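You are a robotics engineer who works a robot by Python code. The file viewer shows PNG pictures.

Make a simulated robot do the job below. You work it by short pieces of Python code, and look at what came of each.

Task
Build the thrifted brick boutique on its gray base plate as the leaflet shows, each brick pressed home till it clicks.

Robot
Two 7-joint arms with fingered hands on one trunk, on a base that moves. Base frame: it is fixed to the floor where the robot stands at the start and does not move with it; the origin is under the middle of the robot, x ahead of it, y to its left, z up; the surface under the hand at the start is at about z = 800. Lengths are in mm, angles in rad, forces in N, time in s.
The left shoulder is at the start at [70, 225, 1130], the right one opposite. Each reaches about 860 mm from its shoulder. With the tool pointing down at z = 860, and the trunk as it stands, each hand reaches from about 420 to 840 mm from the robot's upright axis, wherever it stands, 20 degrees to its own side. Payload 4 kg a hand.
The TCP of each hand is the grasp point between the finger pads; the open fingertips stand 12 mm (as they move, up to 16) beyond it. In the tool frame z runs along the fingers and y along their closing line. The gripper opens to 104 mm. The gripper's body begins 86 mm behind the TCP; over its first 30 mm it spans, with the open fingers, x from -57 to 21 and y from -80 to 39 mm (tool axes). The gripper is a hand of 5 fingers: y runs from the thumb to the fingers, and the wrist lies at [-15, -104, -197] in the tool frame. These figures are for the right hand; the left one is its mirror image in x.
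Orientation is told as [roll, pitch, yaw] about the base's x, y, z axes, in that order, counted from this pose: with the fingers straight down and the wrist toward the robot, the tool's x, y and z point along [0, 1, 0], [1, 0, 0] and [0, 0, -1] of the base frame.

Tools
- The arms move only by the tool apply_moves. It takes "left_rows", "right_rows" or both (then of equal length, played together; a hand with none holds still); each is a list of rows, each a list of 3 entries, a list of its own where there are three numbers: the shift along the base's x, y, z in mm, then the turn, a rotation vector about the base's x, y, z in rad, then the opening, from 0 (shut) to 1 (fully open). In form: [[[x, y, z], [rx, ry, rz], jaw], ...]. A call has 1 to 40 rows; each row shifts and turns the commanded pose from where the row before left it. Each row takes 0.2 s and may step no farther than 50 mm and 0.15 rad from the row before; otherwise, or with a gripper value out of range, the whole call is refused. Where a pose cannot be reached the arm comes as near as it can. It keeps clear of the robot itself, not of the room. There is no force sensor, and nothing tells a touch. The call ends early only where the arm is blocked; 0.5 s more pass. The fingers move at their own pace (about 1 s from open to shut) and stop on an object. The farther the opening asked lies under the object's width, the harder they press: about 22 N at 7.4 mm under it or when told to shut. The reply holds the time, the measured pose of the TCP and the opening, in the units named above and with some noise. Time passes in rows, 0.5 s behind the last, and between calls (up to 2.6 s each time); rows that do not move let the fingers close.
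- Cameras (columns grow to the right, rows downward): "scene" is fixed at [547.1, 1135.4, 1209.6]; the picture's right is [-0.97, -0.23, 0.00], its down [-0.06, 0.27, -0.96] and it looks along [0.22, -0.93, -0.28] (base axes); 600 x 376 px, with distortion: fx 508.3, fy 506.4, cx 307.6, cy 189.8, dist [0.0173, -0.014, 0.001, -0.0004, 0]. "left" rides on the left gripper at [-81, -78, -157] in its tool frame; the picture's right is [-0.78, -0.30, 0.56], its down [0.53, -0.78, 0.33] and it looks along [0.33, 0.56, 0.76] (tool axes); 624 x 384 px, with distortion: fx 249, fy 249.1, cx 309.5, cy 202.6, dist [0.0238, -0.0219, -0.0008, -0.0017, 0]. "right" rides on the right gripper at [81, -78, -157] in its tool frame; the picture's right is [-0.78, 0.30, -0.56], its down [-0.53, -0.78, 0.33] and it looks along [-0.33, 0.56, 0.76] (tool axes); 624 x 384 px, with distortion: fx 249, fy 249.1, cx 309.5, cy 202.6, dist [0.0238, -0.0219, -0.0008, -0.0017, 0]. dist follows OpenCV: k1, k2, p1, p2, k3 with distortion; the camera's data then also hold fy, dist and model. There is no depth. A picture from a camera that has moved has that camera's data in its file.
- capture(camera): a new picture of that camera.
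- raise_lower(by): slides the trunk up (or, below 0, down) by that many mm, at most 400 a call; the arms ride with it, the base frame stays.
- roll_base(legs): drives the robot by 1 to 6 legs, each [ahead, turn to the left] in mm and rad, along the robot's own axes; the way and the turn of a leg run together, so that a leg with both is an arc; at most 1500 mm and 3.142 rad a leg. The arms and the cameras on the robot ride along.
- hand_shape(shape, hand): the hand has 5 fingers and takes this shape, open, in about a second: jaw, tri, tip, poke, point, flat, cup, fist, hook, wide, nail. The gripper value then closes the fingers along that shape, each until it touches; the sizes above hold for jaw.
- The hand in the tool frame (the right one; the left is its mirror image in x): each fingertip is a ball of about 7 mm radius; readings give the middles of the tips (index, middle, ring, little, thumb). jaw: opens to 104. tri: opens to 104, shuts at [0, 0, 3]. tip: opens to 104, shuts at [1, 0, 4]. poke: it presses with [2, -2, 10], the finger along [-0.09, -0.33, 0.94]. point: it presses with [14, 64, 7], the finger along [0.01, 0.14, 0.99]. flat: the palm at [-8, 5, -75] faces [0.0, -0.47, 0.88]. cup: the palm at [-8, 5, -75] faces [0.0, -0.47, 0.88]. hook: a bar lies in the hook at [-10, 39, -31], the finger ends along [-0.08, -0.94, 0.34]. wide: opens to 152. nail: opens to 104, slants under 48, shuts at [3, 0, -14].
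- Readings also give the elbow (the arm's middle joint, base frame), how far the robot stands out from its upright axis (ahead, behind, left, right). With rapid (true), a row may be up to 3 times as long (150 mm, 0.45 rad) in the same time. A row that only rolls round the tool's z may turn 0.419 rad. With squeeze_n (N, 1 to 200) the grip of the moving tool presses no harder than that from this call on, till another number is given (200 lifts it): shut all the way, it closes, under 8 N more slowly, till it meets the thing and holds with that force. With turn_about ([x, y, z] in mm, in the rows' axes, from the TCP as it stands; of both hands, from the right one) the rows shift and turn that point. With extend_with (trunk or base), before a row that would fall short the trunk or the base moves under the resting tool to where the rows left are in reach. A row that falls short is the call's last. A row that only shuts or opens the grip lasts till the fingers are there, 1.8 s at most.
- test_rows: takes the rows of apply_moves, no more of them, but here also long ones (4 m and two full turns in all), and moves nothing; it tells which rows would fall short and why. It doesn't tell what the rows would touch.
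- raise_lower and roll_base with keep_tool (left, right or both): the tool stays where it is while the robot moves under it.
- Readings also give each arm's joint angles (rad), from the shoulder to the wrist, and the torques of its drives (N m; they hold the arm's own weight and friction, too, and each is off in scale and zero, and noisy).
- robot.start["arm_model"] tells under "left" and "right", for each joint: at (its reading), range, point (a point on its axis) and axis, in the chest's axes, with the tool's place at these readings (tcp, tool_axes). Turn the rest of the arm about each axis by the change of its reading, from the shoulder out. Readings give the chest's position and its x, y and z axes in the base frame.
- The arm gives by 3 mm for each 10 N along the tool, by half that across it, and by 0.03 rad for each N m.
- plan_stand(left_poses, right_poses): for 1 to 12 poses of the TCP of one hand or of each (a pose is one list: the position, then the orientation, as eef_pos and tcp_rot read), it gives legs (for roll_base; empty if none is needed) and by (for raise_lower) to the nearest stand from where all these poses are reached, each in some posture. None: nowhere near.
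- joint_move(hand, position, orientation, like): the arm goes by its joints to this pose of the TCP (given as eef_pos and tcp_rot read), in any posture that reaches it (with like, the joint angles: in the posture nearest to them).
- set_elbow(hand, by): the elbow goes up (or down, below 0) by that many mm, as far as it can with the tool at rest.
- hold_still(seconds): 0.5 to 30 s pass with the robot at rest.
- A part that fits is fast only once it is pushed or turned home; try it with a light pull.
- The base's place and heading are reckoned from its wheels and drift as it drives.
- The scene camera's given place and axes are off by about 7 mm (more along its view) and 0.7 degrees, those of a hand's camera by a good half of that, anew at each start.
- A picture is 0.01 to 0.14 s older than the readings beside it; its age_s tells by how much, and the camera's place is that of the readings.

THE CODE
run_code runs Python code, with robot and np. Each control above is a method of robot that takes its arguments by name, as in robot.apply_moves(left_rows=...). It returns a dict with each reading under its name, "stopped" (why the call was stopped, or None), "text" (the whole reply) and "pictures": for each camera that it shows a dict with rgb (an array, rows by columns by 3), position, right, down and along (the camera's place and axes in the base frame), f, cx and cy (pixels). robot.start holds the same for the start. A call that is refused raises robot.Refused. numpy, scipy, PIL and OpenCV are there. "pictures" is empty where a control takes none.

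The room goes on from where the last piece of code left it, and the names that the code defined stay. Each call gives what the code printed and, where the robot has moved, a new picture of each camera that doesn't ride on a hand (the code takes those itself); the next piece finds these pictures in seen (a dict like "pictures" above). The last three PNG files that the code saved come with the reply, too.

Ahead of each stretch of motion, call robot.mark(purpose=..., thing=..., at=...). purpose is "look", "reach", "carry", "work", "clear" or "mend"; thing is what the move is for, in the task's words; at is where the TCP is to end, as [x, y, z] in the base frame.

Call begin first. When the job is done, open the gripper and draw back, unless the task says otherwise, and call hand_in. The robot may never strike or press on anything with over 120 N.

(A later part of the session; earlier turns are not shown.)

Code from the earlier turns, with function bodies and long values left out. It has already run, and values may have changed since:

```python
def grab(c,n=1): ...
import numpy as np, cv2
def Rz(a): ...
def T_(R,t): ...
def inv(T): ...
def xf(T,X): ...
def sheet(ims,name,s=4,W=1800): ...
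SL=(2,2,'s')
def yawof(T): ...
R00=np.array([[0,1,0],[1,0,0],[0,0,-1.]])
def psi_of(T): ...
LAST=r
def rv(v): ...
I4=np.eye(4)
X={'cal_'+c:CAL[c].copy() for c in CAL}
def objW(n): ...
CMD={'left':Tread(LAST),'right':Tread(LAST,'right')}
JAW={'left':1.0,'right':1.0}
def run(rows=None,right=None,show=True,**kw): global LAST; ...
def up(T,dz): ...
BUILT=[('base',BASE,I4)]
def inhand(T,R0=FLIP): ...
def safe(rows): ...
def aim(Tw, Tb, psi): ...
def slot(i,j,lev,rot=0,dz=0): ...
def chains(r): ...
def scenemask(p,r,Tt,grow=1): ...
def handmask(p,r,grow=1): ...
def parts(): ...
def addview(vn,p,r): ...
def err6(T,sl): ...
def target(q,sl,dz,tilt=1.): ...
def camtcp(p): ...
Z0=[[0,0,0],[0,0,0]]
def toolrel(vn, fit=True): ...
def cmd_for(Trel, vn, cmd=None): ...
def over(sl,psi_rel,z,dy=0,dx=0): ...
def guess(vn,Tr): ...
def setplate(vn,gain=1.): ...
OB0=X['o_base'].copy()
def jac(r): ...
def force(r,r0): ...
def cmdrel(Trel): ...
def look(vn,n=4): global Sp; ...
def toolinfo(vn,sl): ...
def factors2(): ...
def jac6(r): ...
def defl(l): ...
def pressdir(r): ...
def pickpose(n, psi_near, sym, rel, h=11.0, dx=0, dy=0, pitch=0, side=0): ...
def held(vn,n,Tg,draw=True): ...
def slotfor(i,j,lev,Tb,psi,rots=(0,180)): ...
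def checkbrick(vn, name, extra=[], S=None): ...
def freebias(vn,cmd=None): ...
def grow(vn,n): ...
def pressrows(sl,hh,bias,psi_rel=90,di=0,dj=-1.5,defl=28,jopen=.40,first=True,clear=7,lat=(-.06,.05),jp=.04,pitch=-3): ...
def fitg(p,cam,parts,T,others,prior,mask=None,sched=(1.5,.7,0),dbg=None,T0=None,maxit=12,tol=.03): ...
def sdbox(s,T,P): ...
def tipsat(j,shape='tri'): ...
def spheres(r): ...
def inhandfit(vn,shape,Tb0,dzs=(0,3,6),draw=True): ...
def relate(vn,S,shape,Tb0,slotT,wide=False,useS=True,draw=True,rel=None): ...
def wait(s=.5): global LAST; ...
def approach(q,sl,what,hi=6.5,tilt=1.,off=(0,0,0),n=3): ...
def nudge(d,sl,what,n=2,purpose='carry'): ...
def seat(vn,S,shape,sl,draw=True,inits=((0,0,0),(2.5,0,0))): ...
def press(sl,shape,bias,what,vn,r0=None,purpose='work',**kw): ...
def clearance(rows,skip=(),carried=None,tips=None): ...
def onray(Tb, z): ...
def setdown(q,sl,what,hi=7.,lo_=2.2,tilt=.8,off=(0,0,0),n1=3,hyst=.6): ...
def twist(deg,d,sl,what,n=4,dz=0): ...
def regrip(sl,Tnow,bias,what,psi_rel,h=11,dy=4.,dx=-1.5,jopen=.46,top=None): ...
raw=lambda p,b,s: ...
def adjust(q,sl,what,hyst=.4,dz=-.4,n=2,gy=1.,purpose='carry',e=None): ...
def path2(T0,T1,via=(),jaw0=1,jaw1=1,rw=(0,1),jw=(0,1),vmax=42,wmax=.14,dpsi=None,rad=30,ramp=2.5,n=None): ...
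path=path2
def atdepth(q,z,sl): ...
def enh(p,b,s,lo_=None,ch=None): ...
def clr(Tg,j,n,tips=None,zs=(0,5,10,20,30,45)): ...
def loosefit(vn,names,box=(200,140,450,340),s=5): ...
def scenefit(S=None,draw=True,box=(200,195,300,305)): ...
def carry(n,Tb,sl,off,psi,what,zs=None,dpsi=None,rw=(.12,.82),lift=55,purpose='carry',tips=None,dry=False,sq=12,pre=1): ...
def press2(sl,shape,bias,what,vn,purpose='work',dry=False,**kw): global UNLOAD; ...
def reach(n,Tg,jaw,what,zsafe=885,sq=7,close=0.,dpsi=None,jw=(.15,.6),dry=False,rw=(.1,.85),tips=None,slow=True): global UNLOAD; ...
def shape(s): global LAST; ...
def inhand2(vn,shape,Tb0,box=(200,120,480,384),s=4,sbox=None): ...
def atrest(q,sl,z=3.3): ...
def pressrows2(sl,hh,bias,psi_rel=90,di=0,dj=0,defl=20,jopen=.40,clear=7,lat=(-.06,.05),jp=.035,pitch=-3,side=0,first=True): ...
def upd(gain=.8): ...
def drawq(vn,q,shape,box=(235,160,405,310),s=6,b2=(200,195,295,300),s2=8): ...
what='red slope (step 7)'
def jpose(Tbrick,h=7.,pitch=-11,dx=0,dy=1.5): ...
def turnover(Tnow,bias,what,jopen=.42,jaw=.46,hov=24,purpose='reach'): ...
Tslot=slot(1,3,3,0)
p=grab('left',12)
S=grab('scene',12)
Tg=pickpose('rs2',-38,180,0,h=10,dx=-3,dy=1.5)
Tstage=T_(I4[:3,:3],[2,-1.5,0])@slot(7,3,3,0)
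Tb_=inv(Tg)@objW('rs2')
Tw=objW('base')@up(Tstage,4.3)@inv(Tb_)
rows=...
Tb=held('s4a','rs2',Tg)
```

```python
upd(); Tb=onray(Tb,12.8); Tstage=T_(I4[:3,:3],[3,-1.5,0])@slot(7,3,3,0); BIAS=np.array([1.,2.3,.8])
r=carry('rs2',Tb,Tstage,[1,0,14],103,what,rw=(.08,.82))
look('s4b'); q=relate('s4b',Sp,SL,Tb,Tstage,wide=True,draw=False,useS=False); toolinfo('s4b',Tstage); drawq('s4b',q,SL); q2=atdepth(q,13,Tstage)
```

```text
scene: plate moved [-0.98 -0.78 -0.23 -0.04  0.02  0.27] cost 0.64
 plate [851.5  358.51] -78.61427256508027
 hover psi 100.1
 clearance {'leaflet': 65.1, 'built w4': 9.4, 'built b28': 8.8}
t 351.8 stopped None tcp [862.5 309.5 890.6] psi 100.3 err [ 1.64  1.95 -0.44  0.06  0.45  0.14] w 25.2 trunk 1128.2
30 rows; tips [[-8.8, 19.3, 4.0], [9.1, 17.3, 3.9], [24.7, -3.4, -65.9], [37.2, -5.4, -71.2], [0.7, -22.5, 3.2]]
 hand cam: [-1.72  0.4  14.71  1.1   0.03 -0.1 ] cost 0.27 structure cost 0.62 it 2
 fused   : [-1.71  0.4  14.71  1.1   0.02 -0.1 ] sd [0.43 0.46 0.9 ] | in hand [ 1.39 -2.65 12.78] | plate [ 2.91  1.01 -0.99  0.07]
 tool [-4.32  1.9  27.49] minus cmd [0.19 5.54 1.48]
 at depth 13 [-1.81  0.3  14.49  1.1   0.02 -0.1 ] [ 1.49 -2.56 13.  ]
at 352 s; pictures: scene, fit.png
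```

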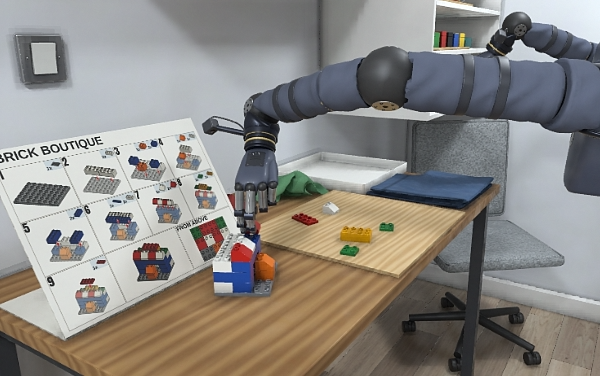

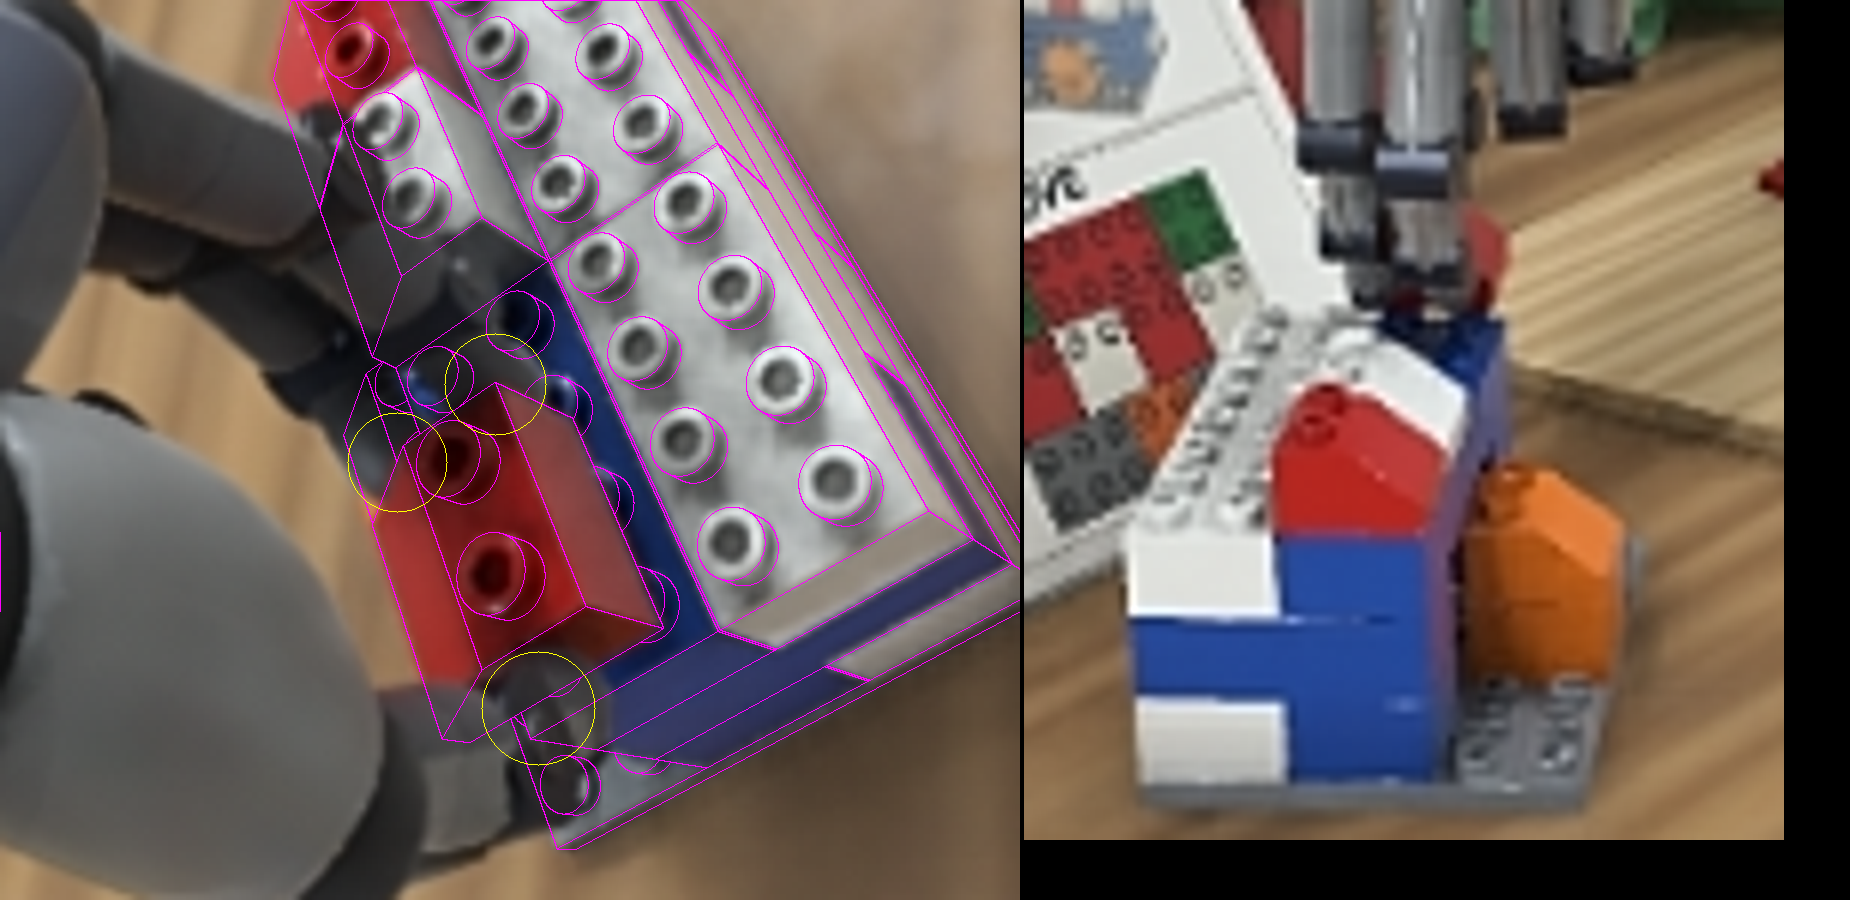

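```python
def upd(gain=.8):
    Wn=scenefit(draw=False)@T_(I4[:3,:3],[2.3,.3,0]); o=np.array([Wn[0,3],Wn[1,3],yawof(Wn)]); X['o_base']=X['o_base']+gain*(o-X['o_base']); print(' plate',X['o_base'][:2],np.degrees(X['o_base'][2]))
setplate('s4b',.7)
r=setdown(q2,Tstage,what,tilt=.7,lo_=3.0,hyst=.3,n1=2)
look('s4c'); q=relate('s4c',Sp,SL,q2['Tb'],Tstage,draw=False,useS=False); q2=atrest(q,Tstage,4.3); toolinfo('s4c',Tstage)
def jpose(Tbrick,h=7.9,pitch=-14.5,dx=0,dy=1.):
    return objW('base')@Tbrick@T_(Rz(np.pi/2)@R00@rv([np.radians(pitch),0,0]),[0,0,h])@T_(I4[:3,:3],[dx,dy,-3.4])
def turnover(Tnow,bias,what,jopen=.42,jaw=.46,hov=24,purpose='reach'):
    Tl=T_(Rz(yawof(Tnow)),Tnow[:3,3]); Tg=jpose(Tl); Ta=up(Tg,hov); Ta[:3,3]-=bias; Tu=CMD['left'].copy(); Tu[2,3]=Ta[2,3]+8
    rows=[Z0+[jopen]]+path(CMD['left'],Tu,jaw0=jopen,jaw1=jopen,n=3)+path(Tu,Ta,[up(Ta,8)[:3,3]],jaw0=jopen,jaw1=jaw,dpsi=psi_of(Ta)-psi_of(Tu),wmax=.145,ramp=1.5,rad=3,rw=(0,.6))
    print(' tips over studs by',Tu[2,3]+bias[2]-12-(objW('base')@Tl)[2,3]-23.5); clearance(rows); safe(rows)
    robot.mark(purpose=purpose,thing=what,at=Tg[:3,3].tolist()); return run(rows,squeeze_n=7)
assert np.abs(q2['e'][:2]).max()<2.5 and q['e'][2]<6
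r=turnover(q2['T'],np.array([2.4,2.4,.3]),what,jopen=.38)
look('s4d'); q=relate('s4d',Sp,SL,None,Tstage,rel=[q2['T']],draw=False); toolinfo('s4d',Tstage); drawq('s4d',q,SL,box=(250,170,420,320))
```

```text
t 353.0 stopped None tcp [865.1 307.1 880.6] psi 100.2 err [ 3.94  1.63  1.07  0.06  0.02 -0.01] w 25.8 trunk 1127.9
 hand cam: [ 1.39  0.39  5.51  0.17  1.64 -0.95] cost 0.22 structure cost 0.62 it 1
 fused   : [ 1.39  0.4   5.52  0.17  1.65 -0.95] sd [0.39 0.45 0.9 ] | in hand [ 1.73 -2.61 11.61] | plate [ 0.38 -0.61 -0.85  0.01]
 at rest height [ 0.85 -0.19  4.3   0.17  1.65 -0.95] in hand [ 2.32 -2.08 12.84]
 tool [-1.16  2.29 17.12] minus cmd [2.04 2.75 2.63]
 tips over studs by 7.9420819813400385
 clearance {'leaflet': 56.4, 'built w4': 3.7, 'built b28': -0.3, 'built ws2': 6.4}
t 357.7 stopped None tcp [861.8 306.2 905. ] psi 10.5 err [ 2.92  2.82  0.52  0.35 -0.05  0.14] w 45.8 trunk 1130.0
 hand cam: [ 4.08  1.82  2.27 -0.67  0.92  1.95] cost 0.40 structure cost 0.43 it 2
 scene   : [4.42 1.1  4.9  1.63 1.18 2.22] cost 0.85 n 493
 fused   : [ 4.97  0.68  4.06 -0.23  1.05  1.91] sd [0.17 0.23 0.29] | in hand [ 3.5  -9.68 34.1 ] | plate [-8.88 -0.73  0.46 -0.42]
 tool [ 8.77  1.16 39.47] minus cmd [ 5.18 -5.12  0.03]
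at 358 s; pictures: scene, fit.png
```

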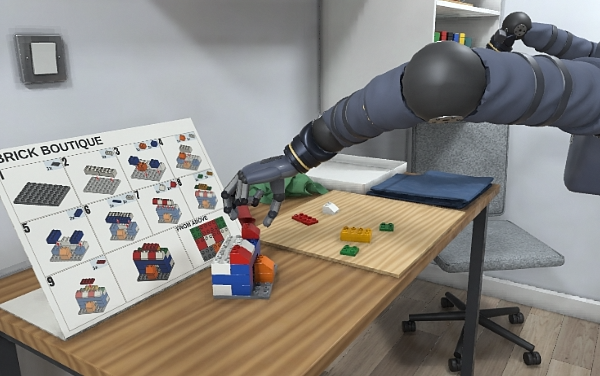

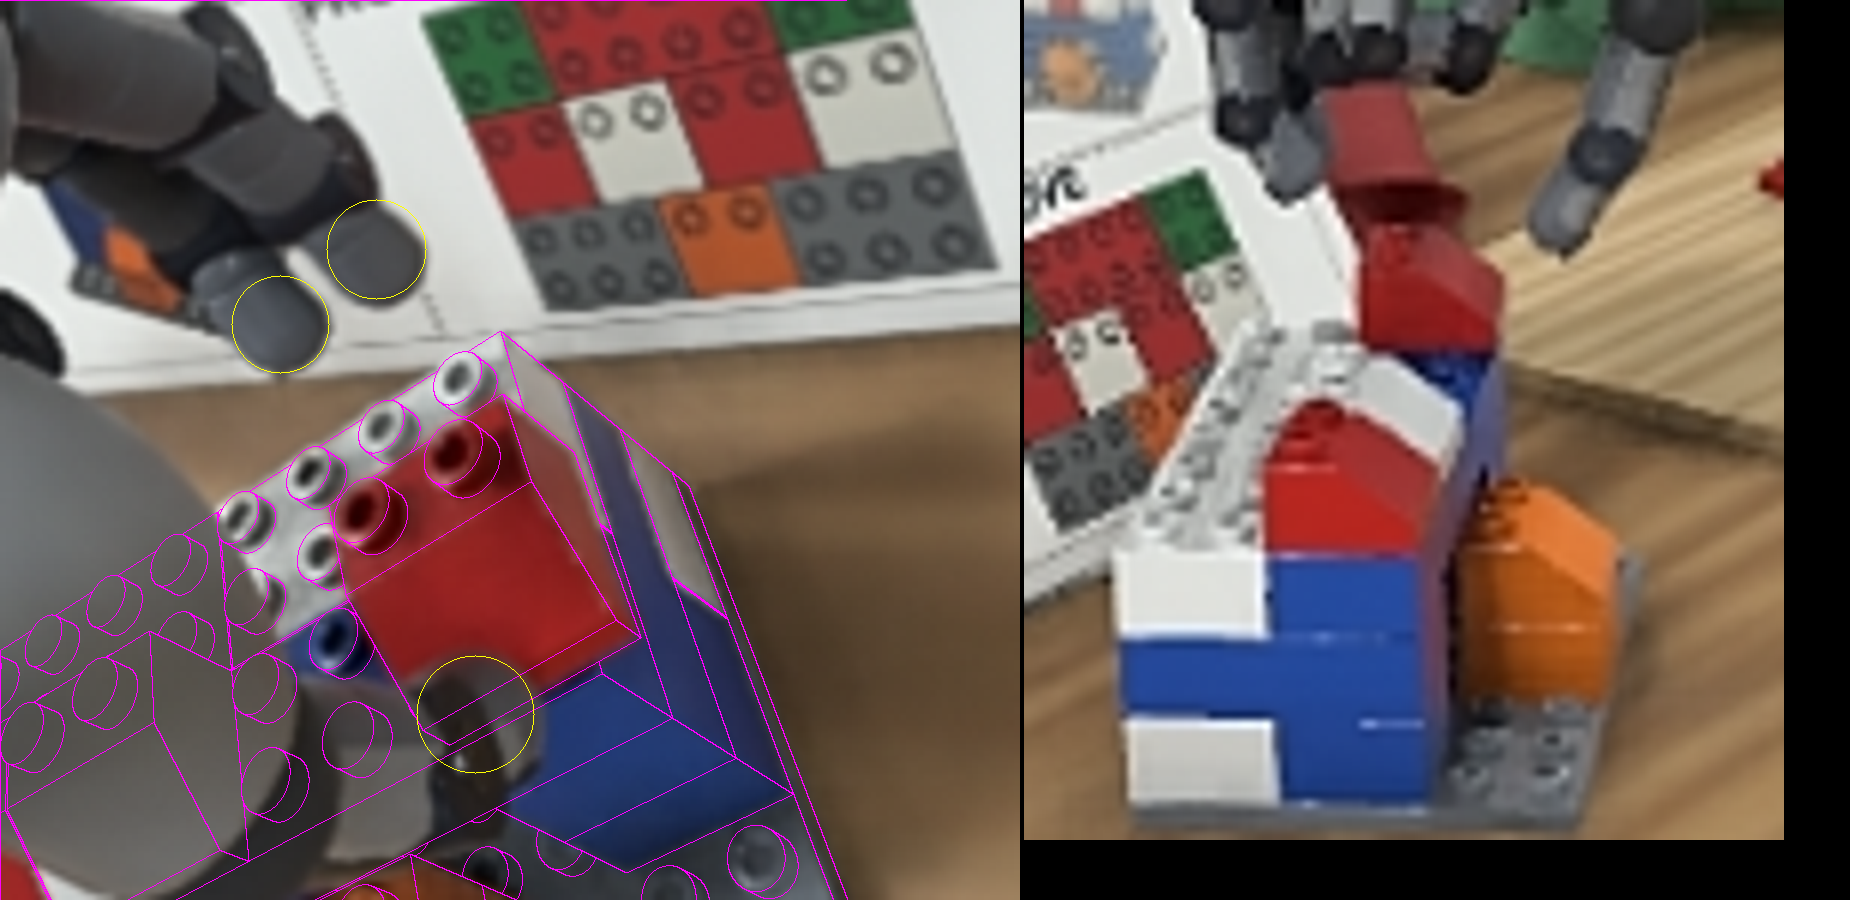

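```python
setplate('s4d',.9); print(X['o_base'],OB0 if 'OB0' in globals() else '')
Tl=T_(Rz(yawof(q['T'])),q['T'][:3,3]); Tl[2,3]=Tstage[2,3]+4.3
Trel=inv(objW('base'))@jpose(Tl); T1=cmd_for(Trel,'s4d'); T1[2,3]-=1.5; j=JAW['left']; print(T1[:3,3]-CMD['left'][:3,3])
rows=path(CMD['left'],T1,[np.r_[T1[:2,3],CMD['left'][2,3]-6]],j,j,n=4,rad=4)+[Z0+[0.]]; safe(rows)
robot.mark(purpose='reach',thing=what,at=(objW('base')@Trel)[:3,3].tolist()); r=run(rows,squeeze_n=7); print(r['left_fingertips'])
look('s4e'); q=relate('s4e',Sp,SL,None,Tstage,rel=[Tl],draw=False); toolinfo('s4e',Tstage); drawq('s4e',q,SL,box=(250,170,420,320))
print(np.round(xf(inv(q['Tb']),np.array(LAST['left_fingertips']))[[0,1,4]],1))
```

```text
[850.36 364.35  -1.38] [845.77 353.12  -1.34]
[ -1.08   3.66 -25.23]
t 360.3 stopped None tcp [859.8 307.8 878.5] psi 13.1 err [ 2.    0.75 -0.75  0.5  -0.03  0.46] w 26.9 trunk 1130.0
[[-8.6, 19.4, 4.0], [9.1, 21.3, 3.4], [24.5, -6.4, -59.4], [36.1, -7.9, -65.7], [0.3, -23.3, 2.8]]
 hand cam: [ 3.6  -0.08  2.09  1.05 -0.25  0.1 ] cost 0.20 structure cost 0.33 it 0
 scene   : [ 3.82 -0.96  4.38  1.56  0.52  0.55] cost 0.60 n 309
 fused   : [ 4.47 -1.15  3.57  1.13 -0.04  0.09] sd [0.19 0.23 0.27] | in hand [ 1.39 -3.52  9.06] | plate [ 0.4  -1.03 -0.41  0.25]
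 tool [ 5.87  0.05 13.22] minus cmd [ 1.99  1.47 -1.  ]
[[  9.4  21.5  10.1]
 [ -8.4  22.6  11.3]
 [  1.8 -20.6   1.5]]
at 360 s; pictures: scene, fit.png
```

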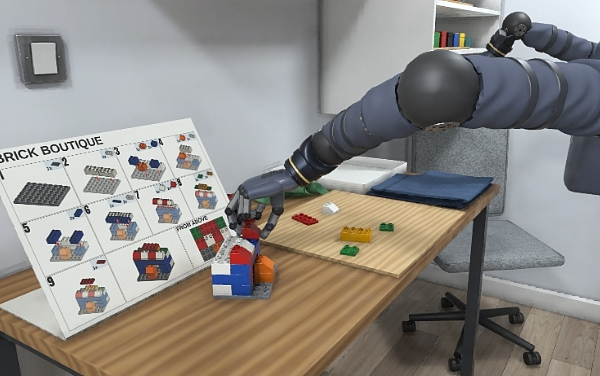

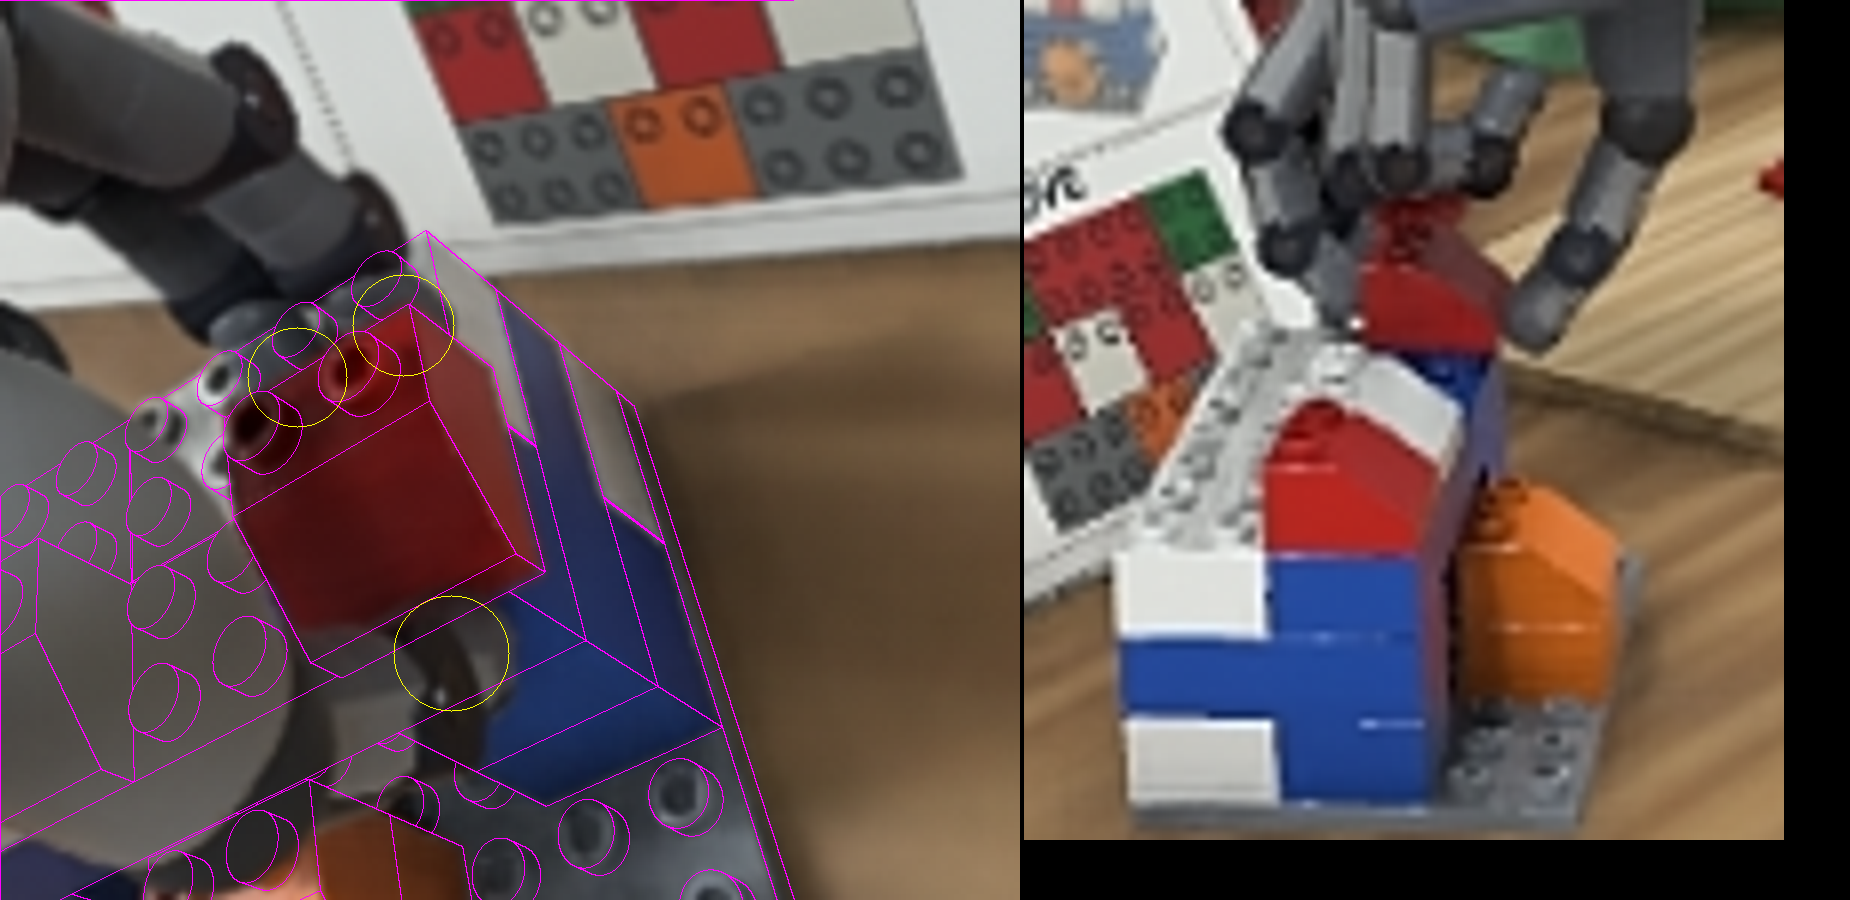

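```python
Tb=q['Tb']; Tslot=slot(5,3,3,0); setplate('s4e',.3)
def hop(q,vn,sl,off,what,rise=None,n=5,sq=8,pre=1):
    T1=cmd_for(T_(I4[:3,:3],off)@sl@inv(q['Tb']),vn); p0=CMD['left'][:3,3]; j=JAW['left']
    rows=[Z0+[j]]*pre+path(CMD['left'],T1,[np.r_[p0[:2],T1[2,3]+(rise or 1)]],j,j,n=n,rad=8,rw=(.3,1)); safe(rows)
    robot.mark(purpose='carry',thing=what,at=(T1[:3,3]+BIAS).tolist()); r=run(rows,squeeze_n=sq); print(r['left_fingertips']); return r
r=hop(q,'s4e',Tslot,[6,0,13],what,n=6)
look('s4f'); q=relate('s4f',Sp,SL,Tb,Tslot,draw=False); toolinfo('s4f',Tslot); drawq('s4f',q,SL,box=(250,160,420,310))
print(np.round(xf(inv(q['Tb']),np.array(LAST['left_fingertips']))[[0,1,4]],1))
```

```text
t 362.0 stopped None tcp [855.8 341.4 887.8] psi 13.1 err [ 1.64  1.15 -0.85  0.46 -0.43  0.47] w 26.8 trunk 1130.0
[[-8.6, 19.4, 4.0], [9.0, 20.3, 3.0], [24.5, -5.0, -65.8], [36.3, -6.3, -69.6], [0.3, -23.3, 2.8]]
 hand cam: [ 7.84 -0.31 13.56  1.    0.76  0.15] cost 0.25 structure cost 0.41 it 2
 scene   : [ 7.89 -0.39 14.34  1.54  0.81  0.36] cost 0.78 n 330
 fused   : [ 8.07 -0.6  13.97  1.02  0.8   0.17] sd [0.22 0.27 0.34] | in hand [ 1.43 -3.74  9.32] | plate [-2.78  0.35 -0.11 -0.03]
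 tool [ 9.47  0.92 23.9 ] minus cmd [ 1.73 -0.81  0.28]
[[  9.3  21.8  10.3]
 [ -8.4  21.9  11.2]
 [  1.7 -20.5   2.2]]
at 362 s; pictures: scene, fit.png
```

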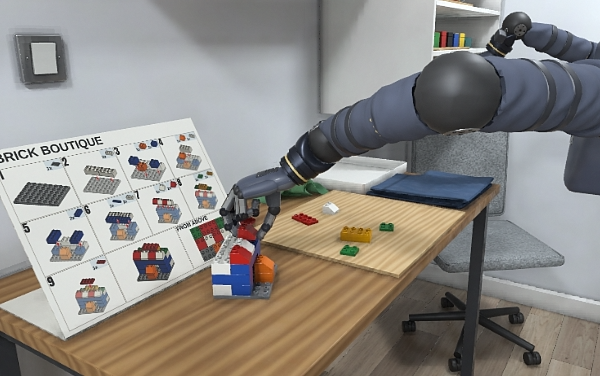

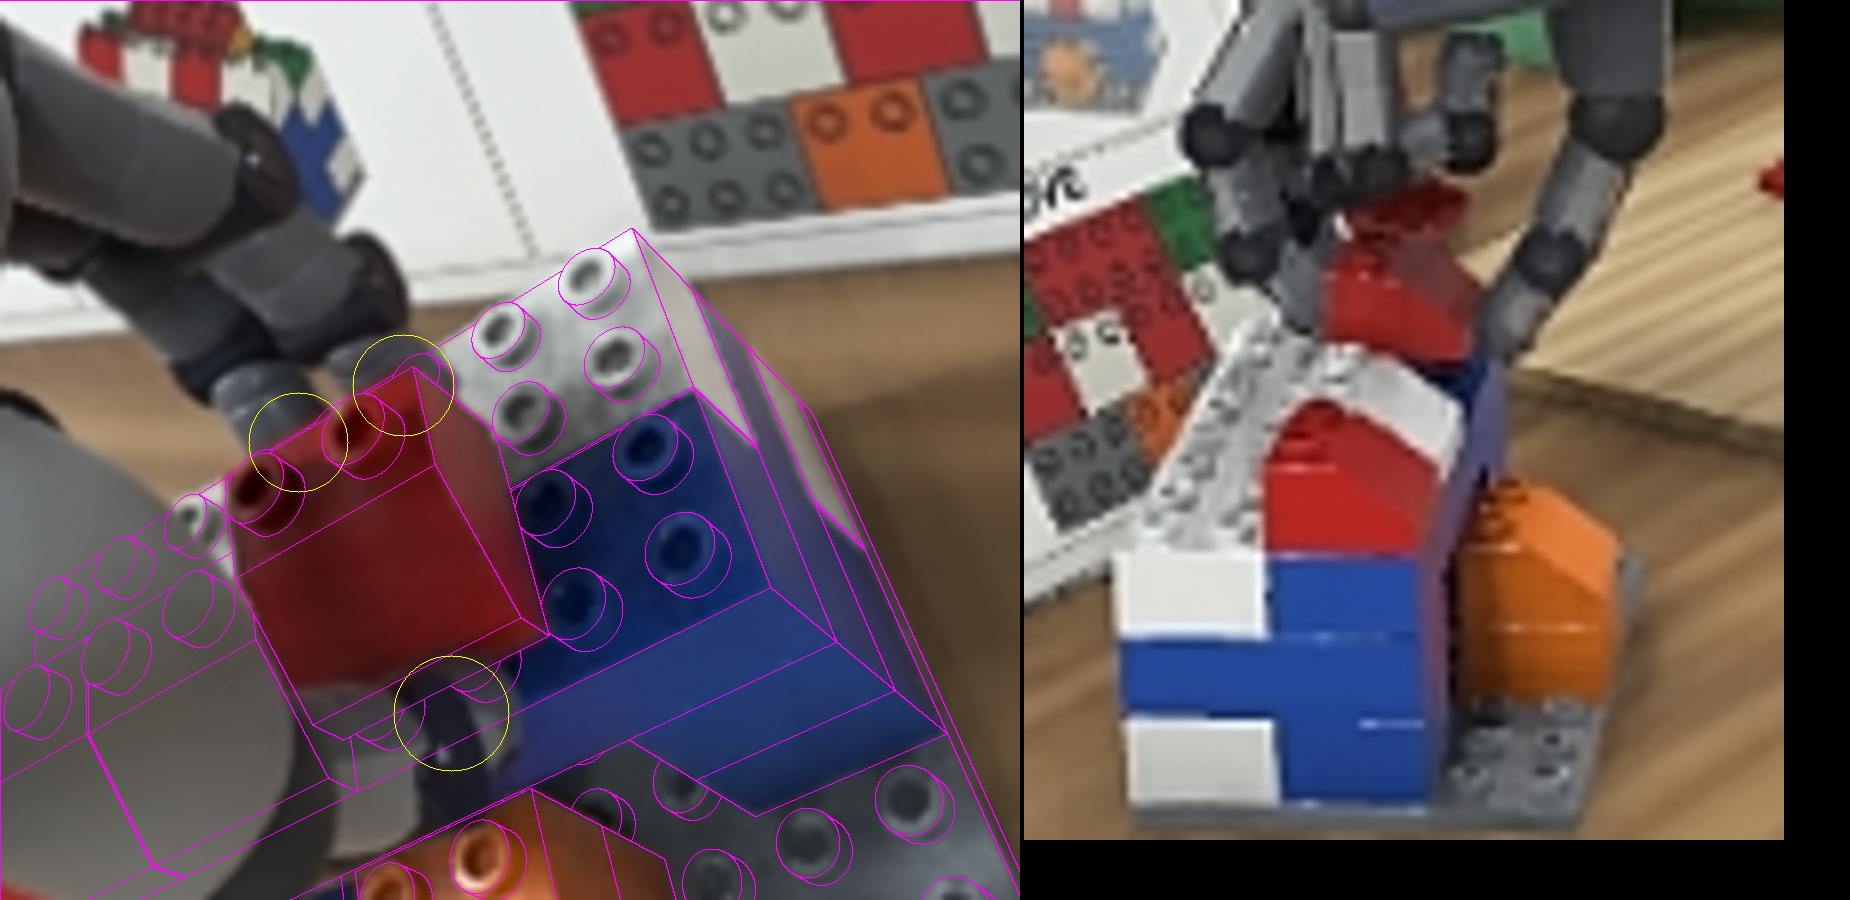

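```python
setplate('s4f',.5)
r=setdown(q,Tslot,what,tilt=.7,lo_=2.3,hyst=.1)
look('s4g'); q=relate('s4g',Sp,SL,q['Tb'],Tslot,draw=False); toolinfo('s4g',Tslot); q2=atrest(q,Tslot); drawq('s4g',q,SL,box=(250,160,420,310))
```

```text
t 363.3 stopped None tcp [856.1 350.9 876.9] psi 13.2 err [ 2.88  2.4  -0.08  0.49 -0.35  0.63] w 26.9 trunk 1130.1
 hand cam: [-0.93  2.08  3.12  1.51 -0.73  0.2 ] cost 0.21 structure cost 0.40 it 0
 scene   : [-0.77  0.64  4.22  1.43 -0.88  0.29] cost 0.71 n 226
 fused   : [-0.31  1.23  4.21  1.51 -0.78  0.25] sd [0.19 0.23 0.28] | in hand [ 0.95 -3.2   8.96] | plate [-0.96  0.35 -0.52 -0.12]
 tool [ 0.52  2.43 13.66] minus cmd [2.32 1.41 1.72]
 at rest height [-0.82  1.88  3.3   1.51 -0.78  0.25] in hand [ 1.45 -2.75  9.99]
at 363 s; pictures: scene, fit.png
```

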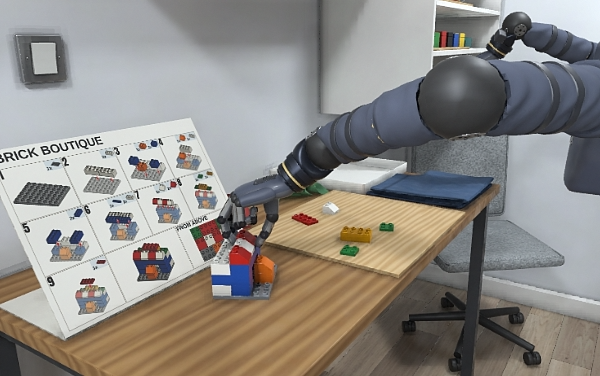

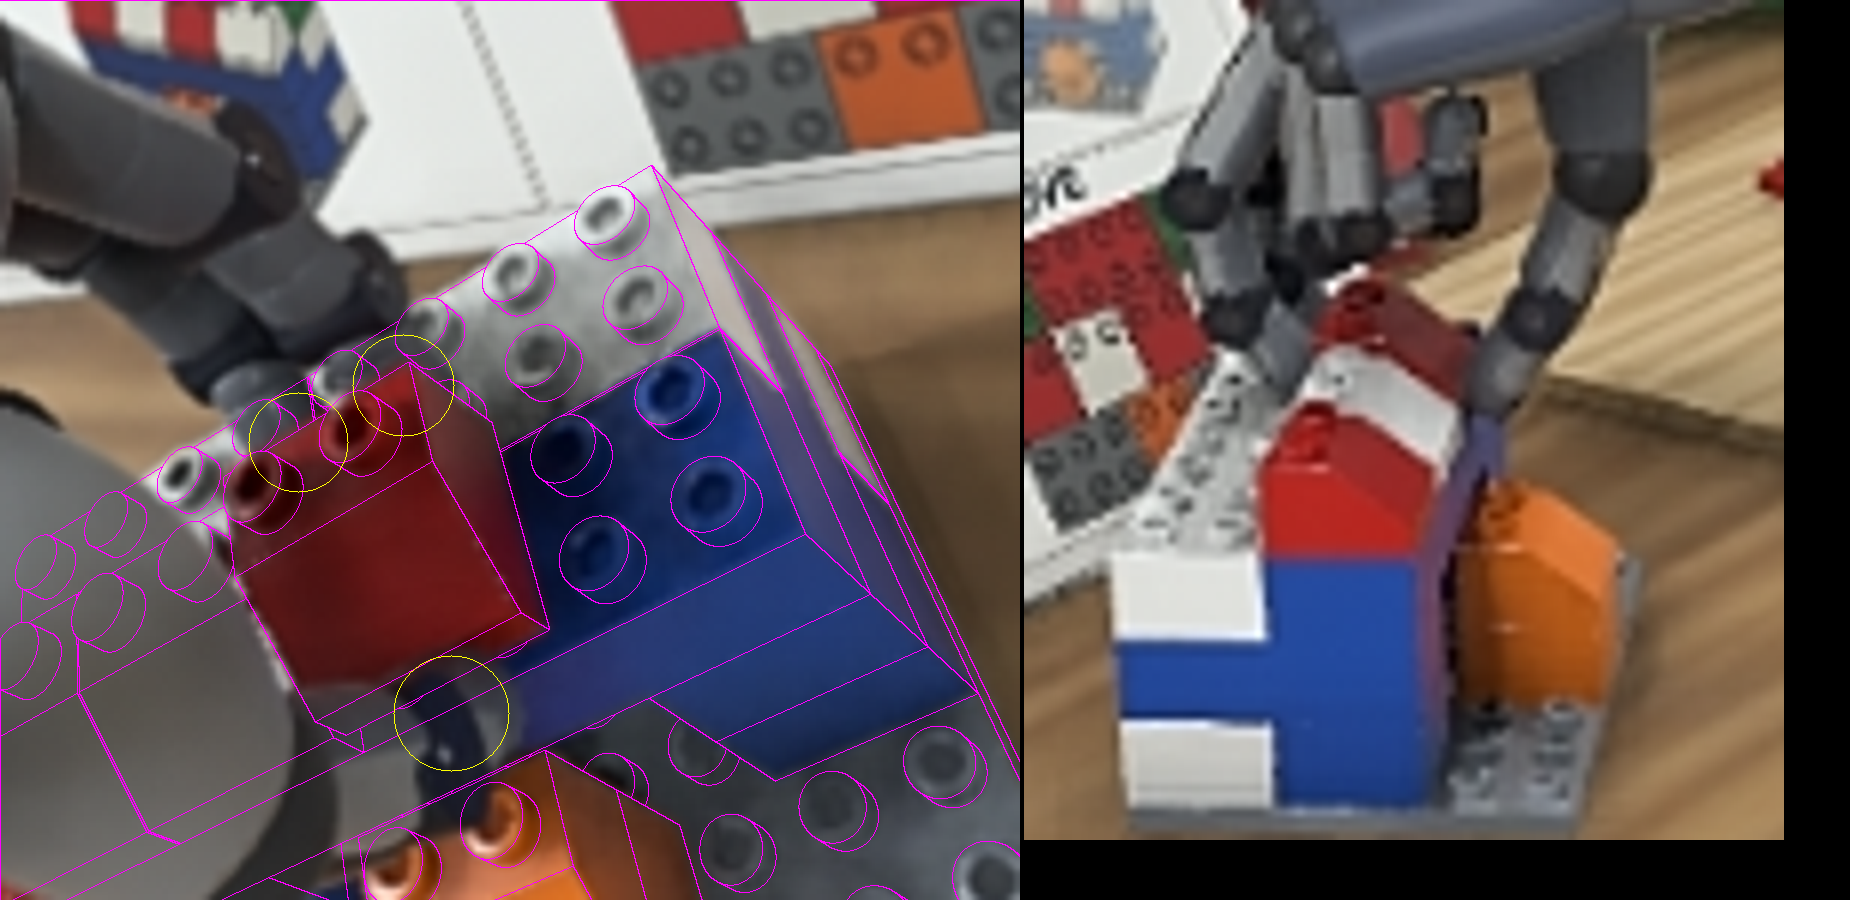

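```python
r=adjust(q,Tslot,what,hyst=.3,dz=-.7,e=[-.3,1.25,0,0,0,0])
look('s4h'); q=relate('s4h',Sp,SL,q['Tb'],Tslot,draw=False); toolinfo('s4h',Tslot); q2=atrest(q,Tslot); drawq('s4h',q,SL,box=(250,160,420,310))
```

```text
t 363.9 stopped None tcp [854.3 350.6 877.7] psi 13.2 err [ 2.52  2.69  1.42  0.49 -0.35  0.63] w 26.8 trunk 1130.0
 hand cam: [-1.04  1.74  2.11  1.27  0.   -0.11] cost 0.23 structure cost 0.39 it 1
 scene   : [-0.75 -0.39  3.89  2.09  0.28  0.02] cost 0.71 n 233
 fused   : [-0.    0.41  3.86  1.47 -0.03 -0.19] sd [0.19 0.24 0.29] | in hand [ 1.11 -3.22  8.7 ] | plate [-2.   -1.32 -0.2  -0.04]
 tool [ 0.98  1.69 13.05] minus cmd [3.12 1.41 1.81]
 at rest height [-0.32  0.81  3.3   1.47 -0.03 -0.19] in hand [ 1.42 -2.94  9.33]
at 364 s; pictures: scene, fit.png
```

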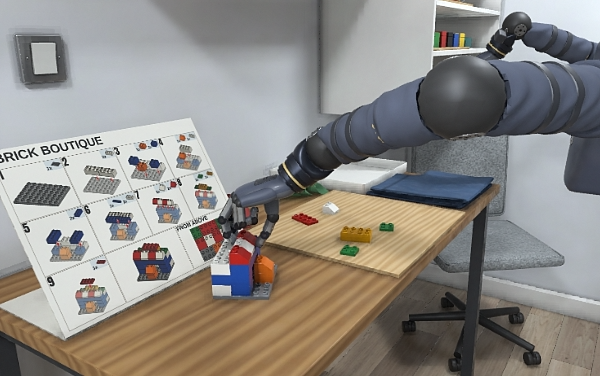

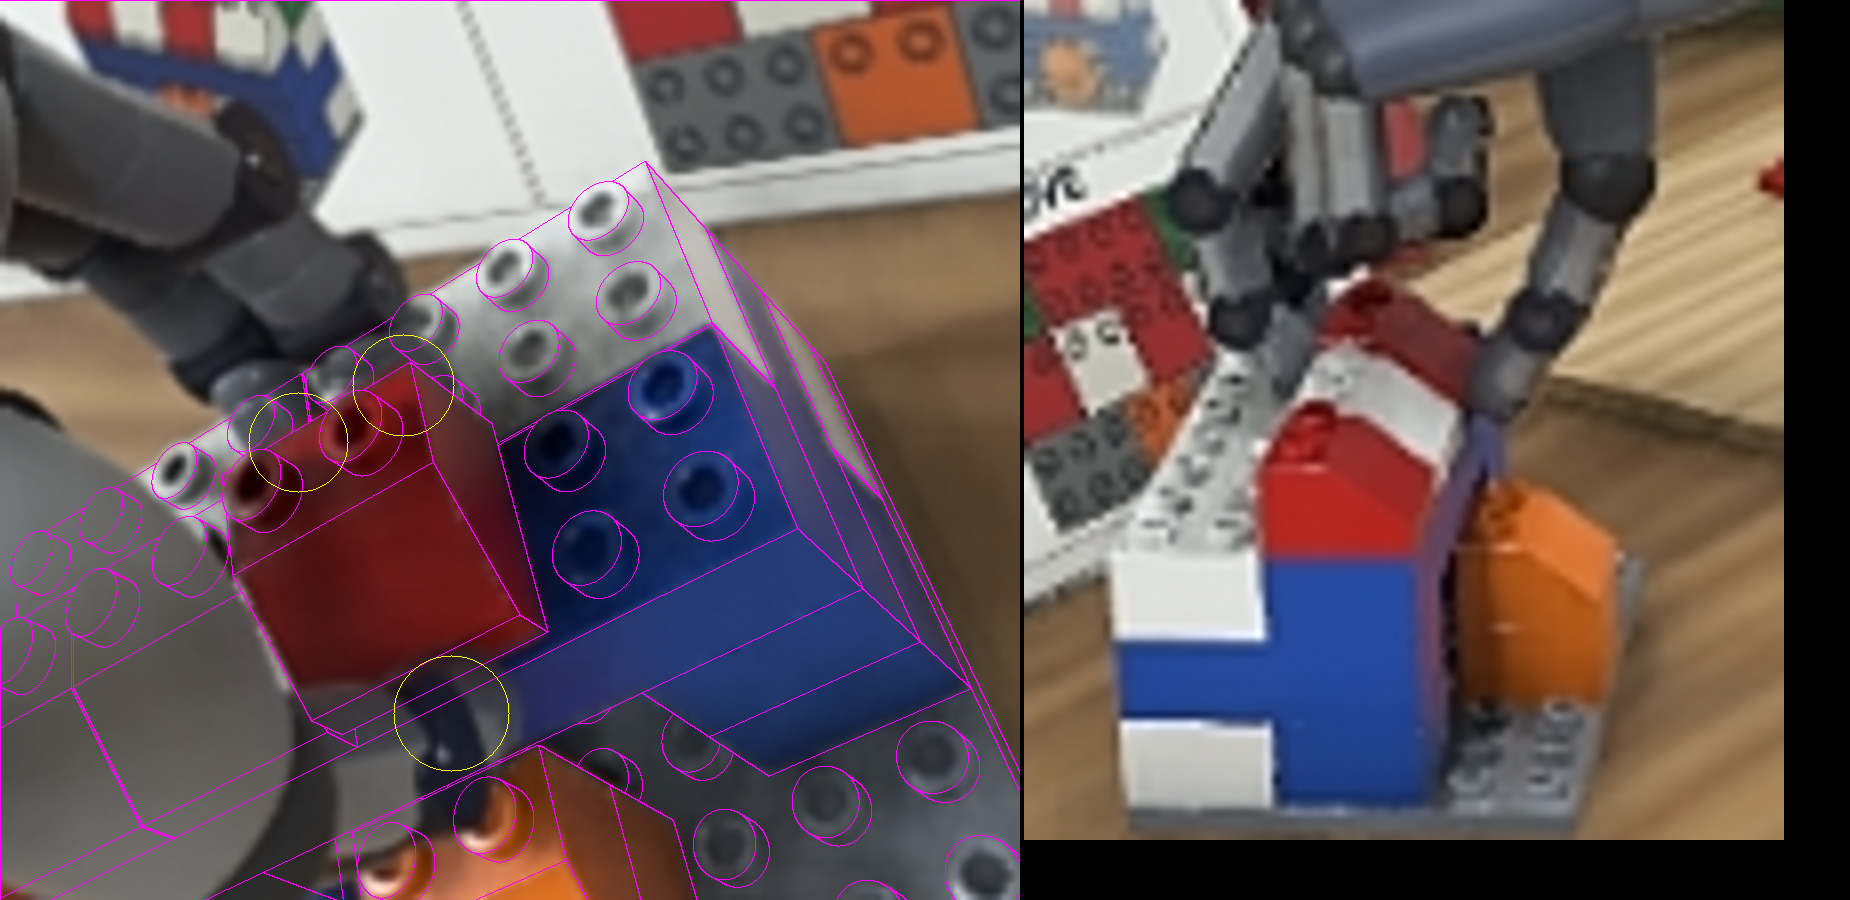

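```python
r=nudge([0,-.5,0],Tslot,what,n=1)
setplate('s4h',.5); bias=np.array([2.6,1.6,1.3])
e=press2(Tslot,SL,bias,what,'s4i',psi_rel=90,di=-.3,dj=-1.8,defl=21,pitch=-10,jp=.03,jopen=.42)
p=grab('left',12); S=grab('scene',12)
sheet([raw(p,(290,205,380,285),10),raw(S,(222,228,267,268),20)],'z.png',1,W=1850)
```

```text
t 364.2 stopped None tcp [854.2 350.6 877.6] psi 13.2 err [ 2.91  2.79  1.32  0.49 -0.35  0.63] w 26.8 trunk 1130.0
t 369.7 stopped None tcp [850.1 349.8 896.8] psi 11.8 err [ 3.57 -0.41 21.6  -0.03 -1.85  0.63] w 4.0 trunk 1130.0
 tips [[-7.9, 5.8, 2.7], [9.2, 7.0, 3.2]] [-0.3, -8.9, 3.5] force [-1.83  4.66 26.12]
 seat (hand cam): z -0.28 tilt -2.9 0.3 corners [ 0.6  -0.97  0.41 -1.15] cost 0.27 n 1170 structure 0.45 plate [-1.45  0.62 -0.22 -0.24]
 seat (scene)   : z -0.11 tilt -1.8 0.7 n 216
 tool [ 0.18 -3.18 31.27] minus cmd [ 2.6  -0.19 21.11]
at 370 s; pictures: scene, fit.png, z.png
```

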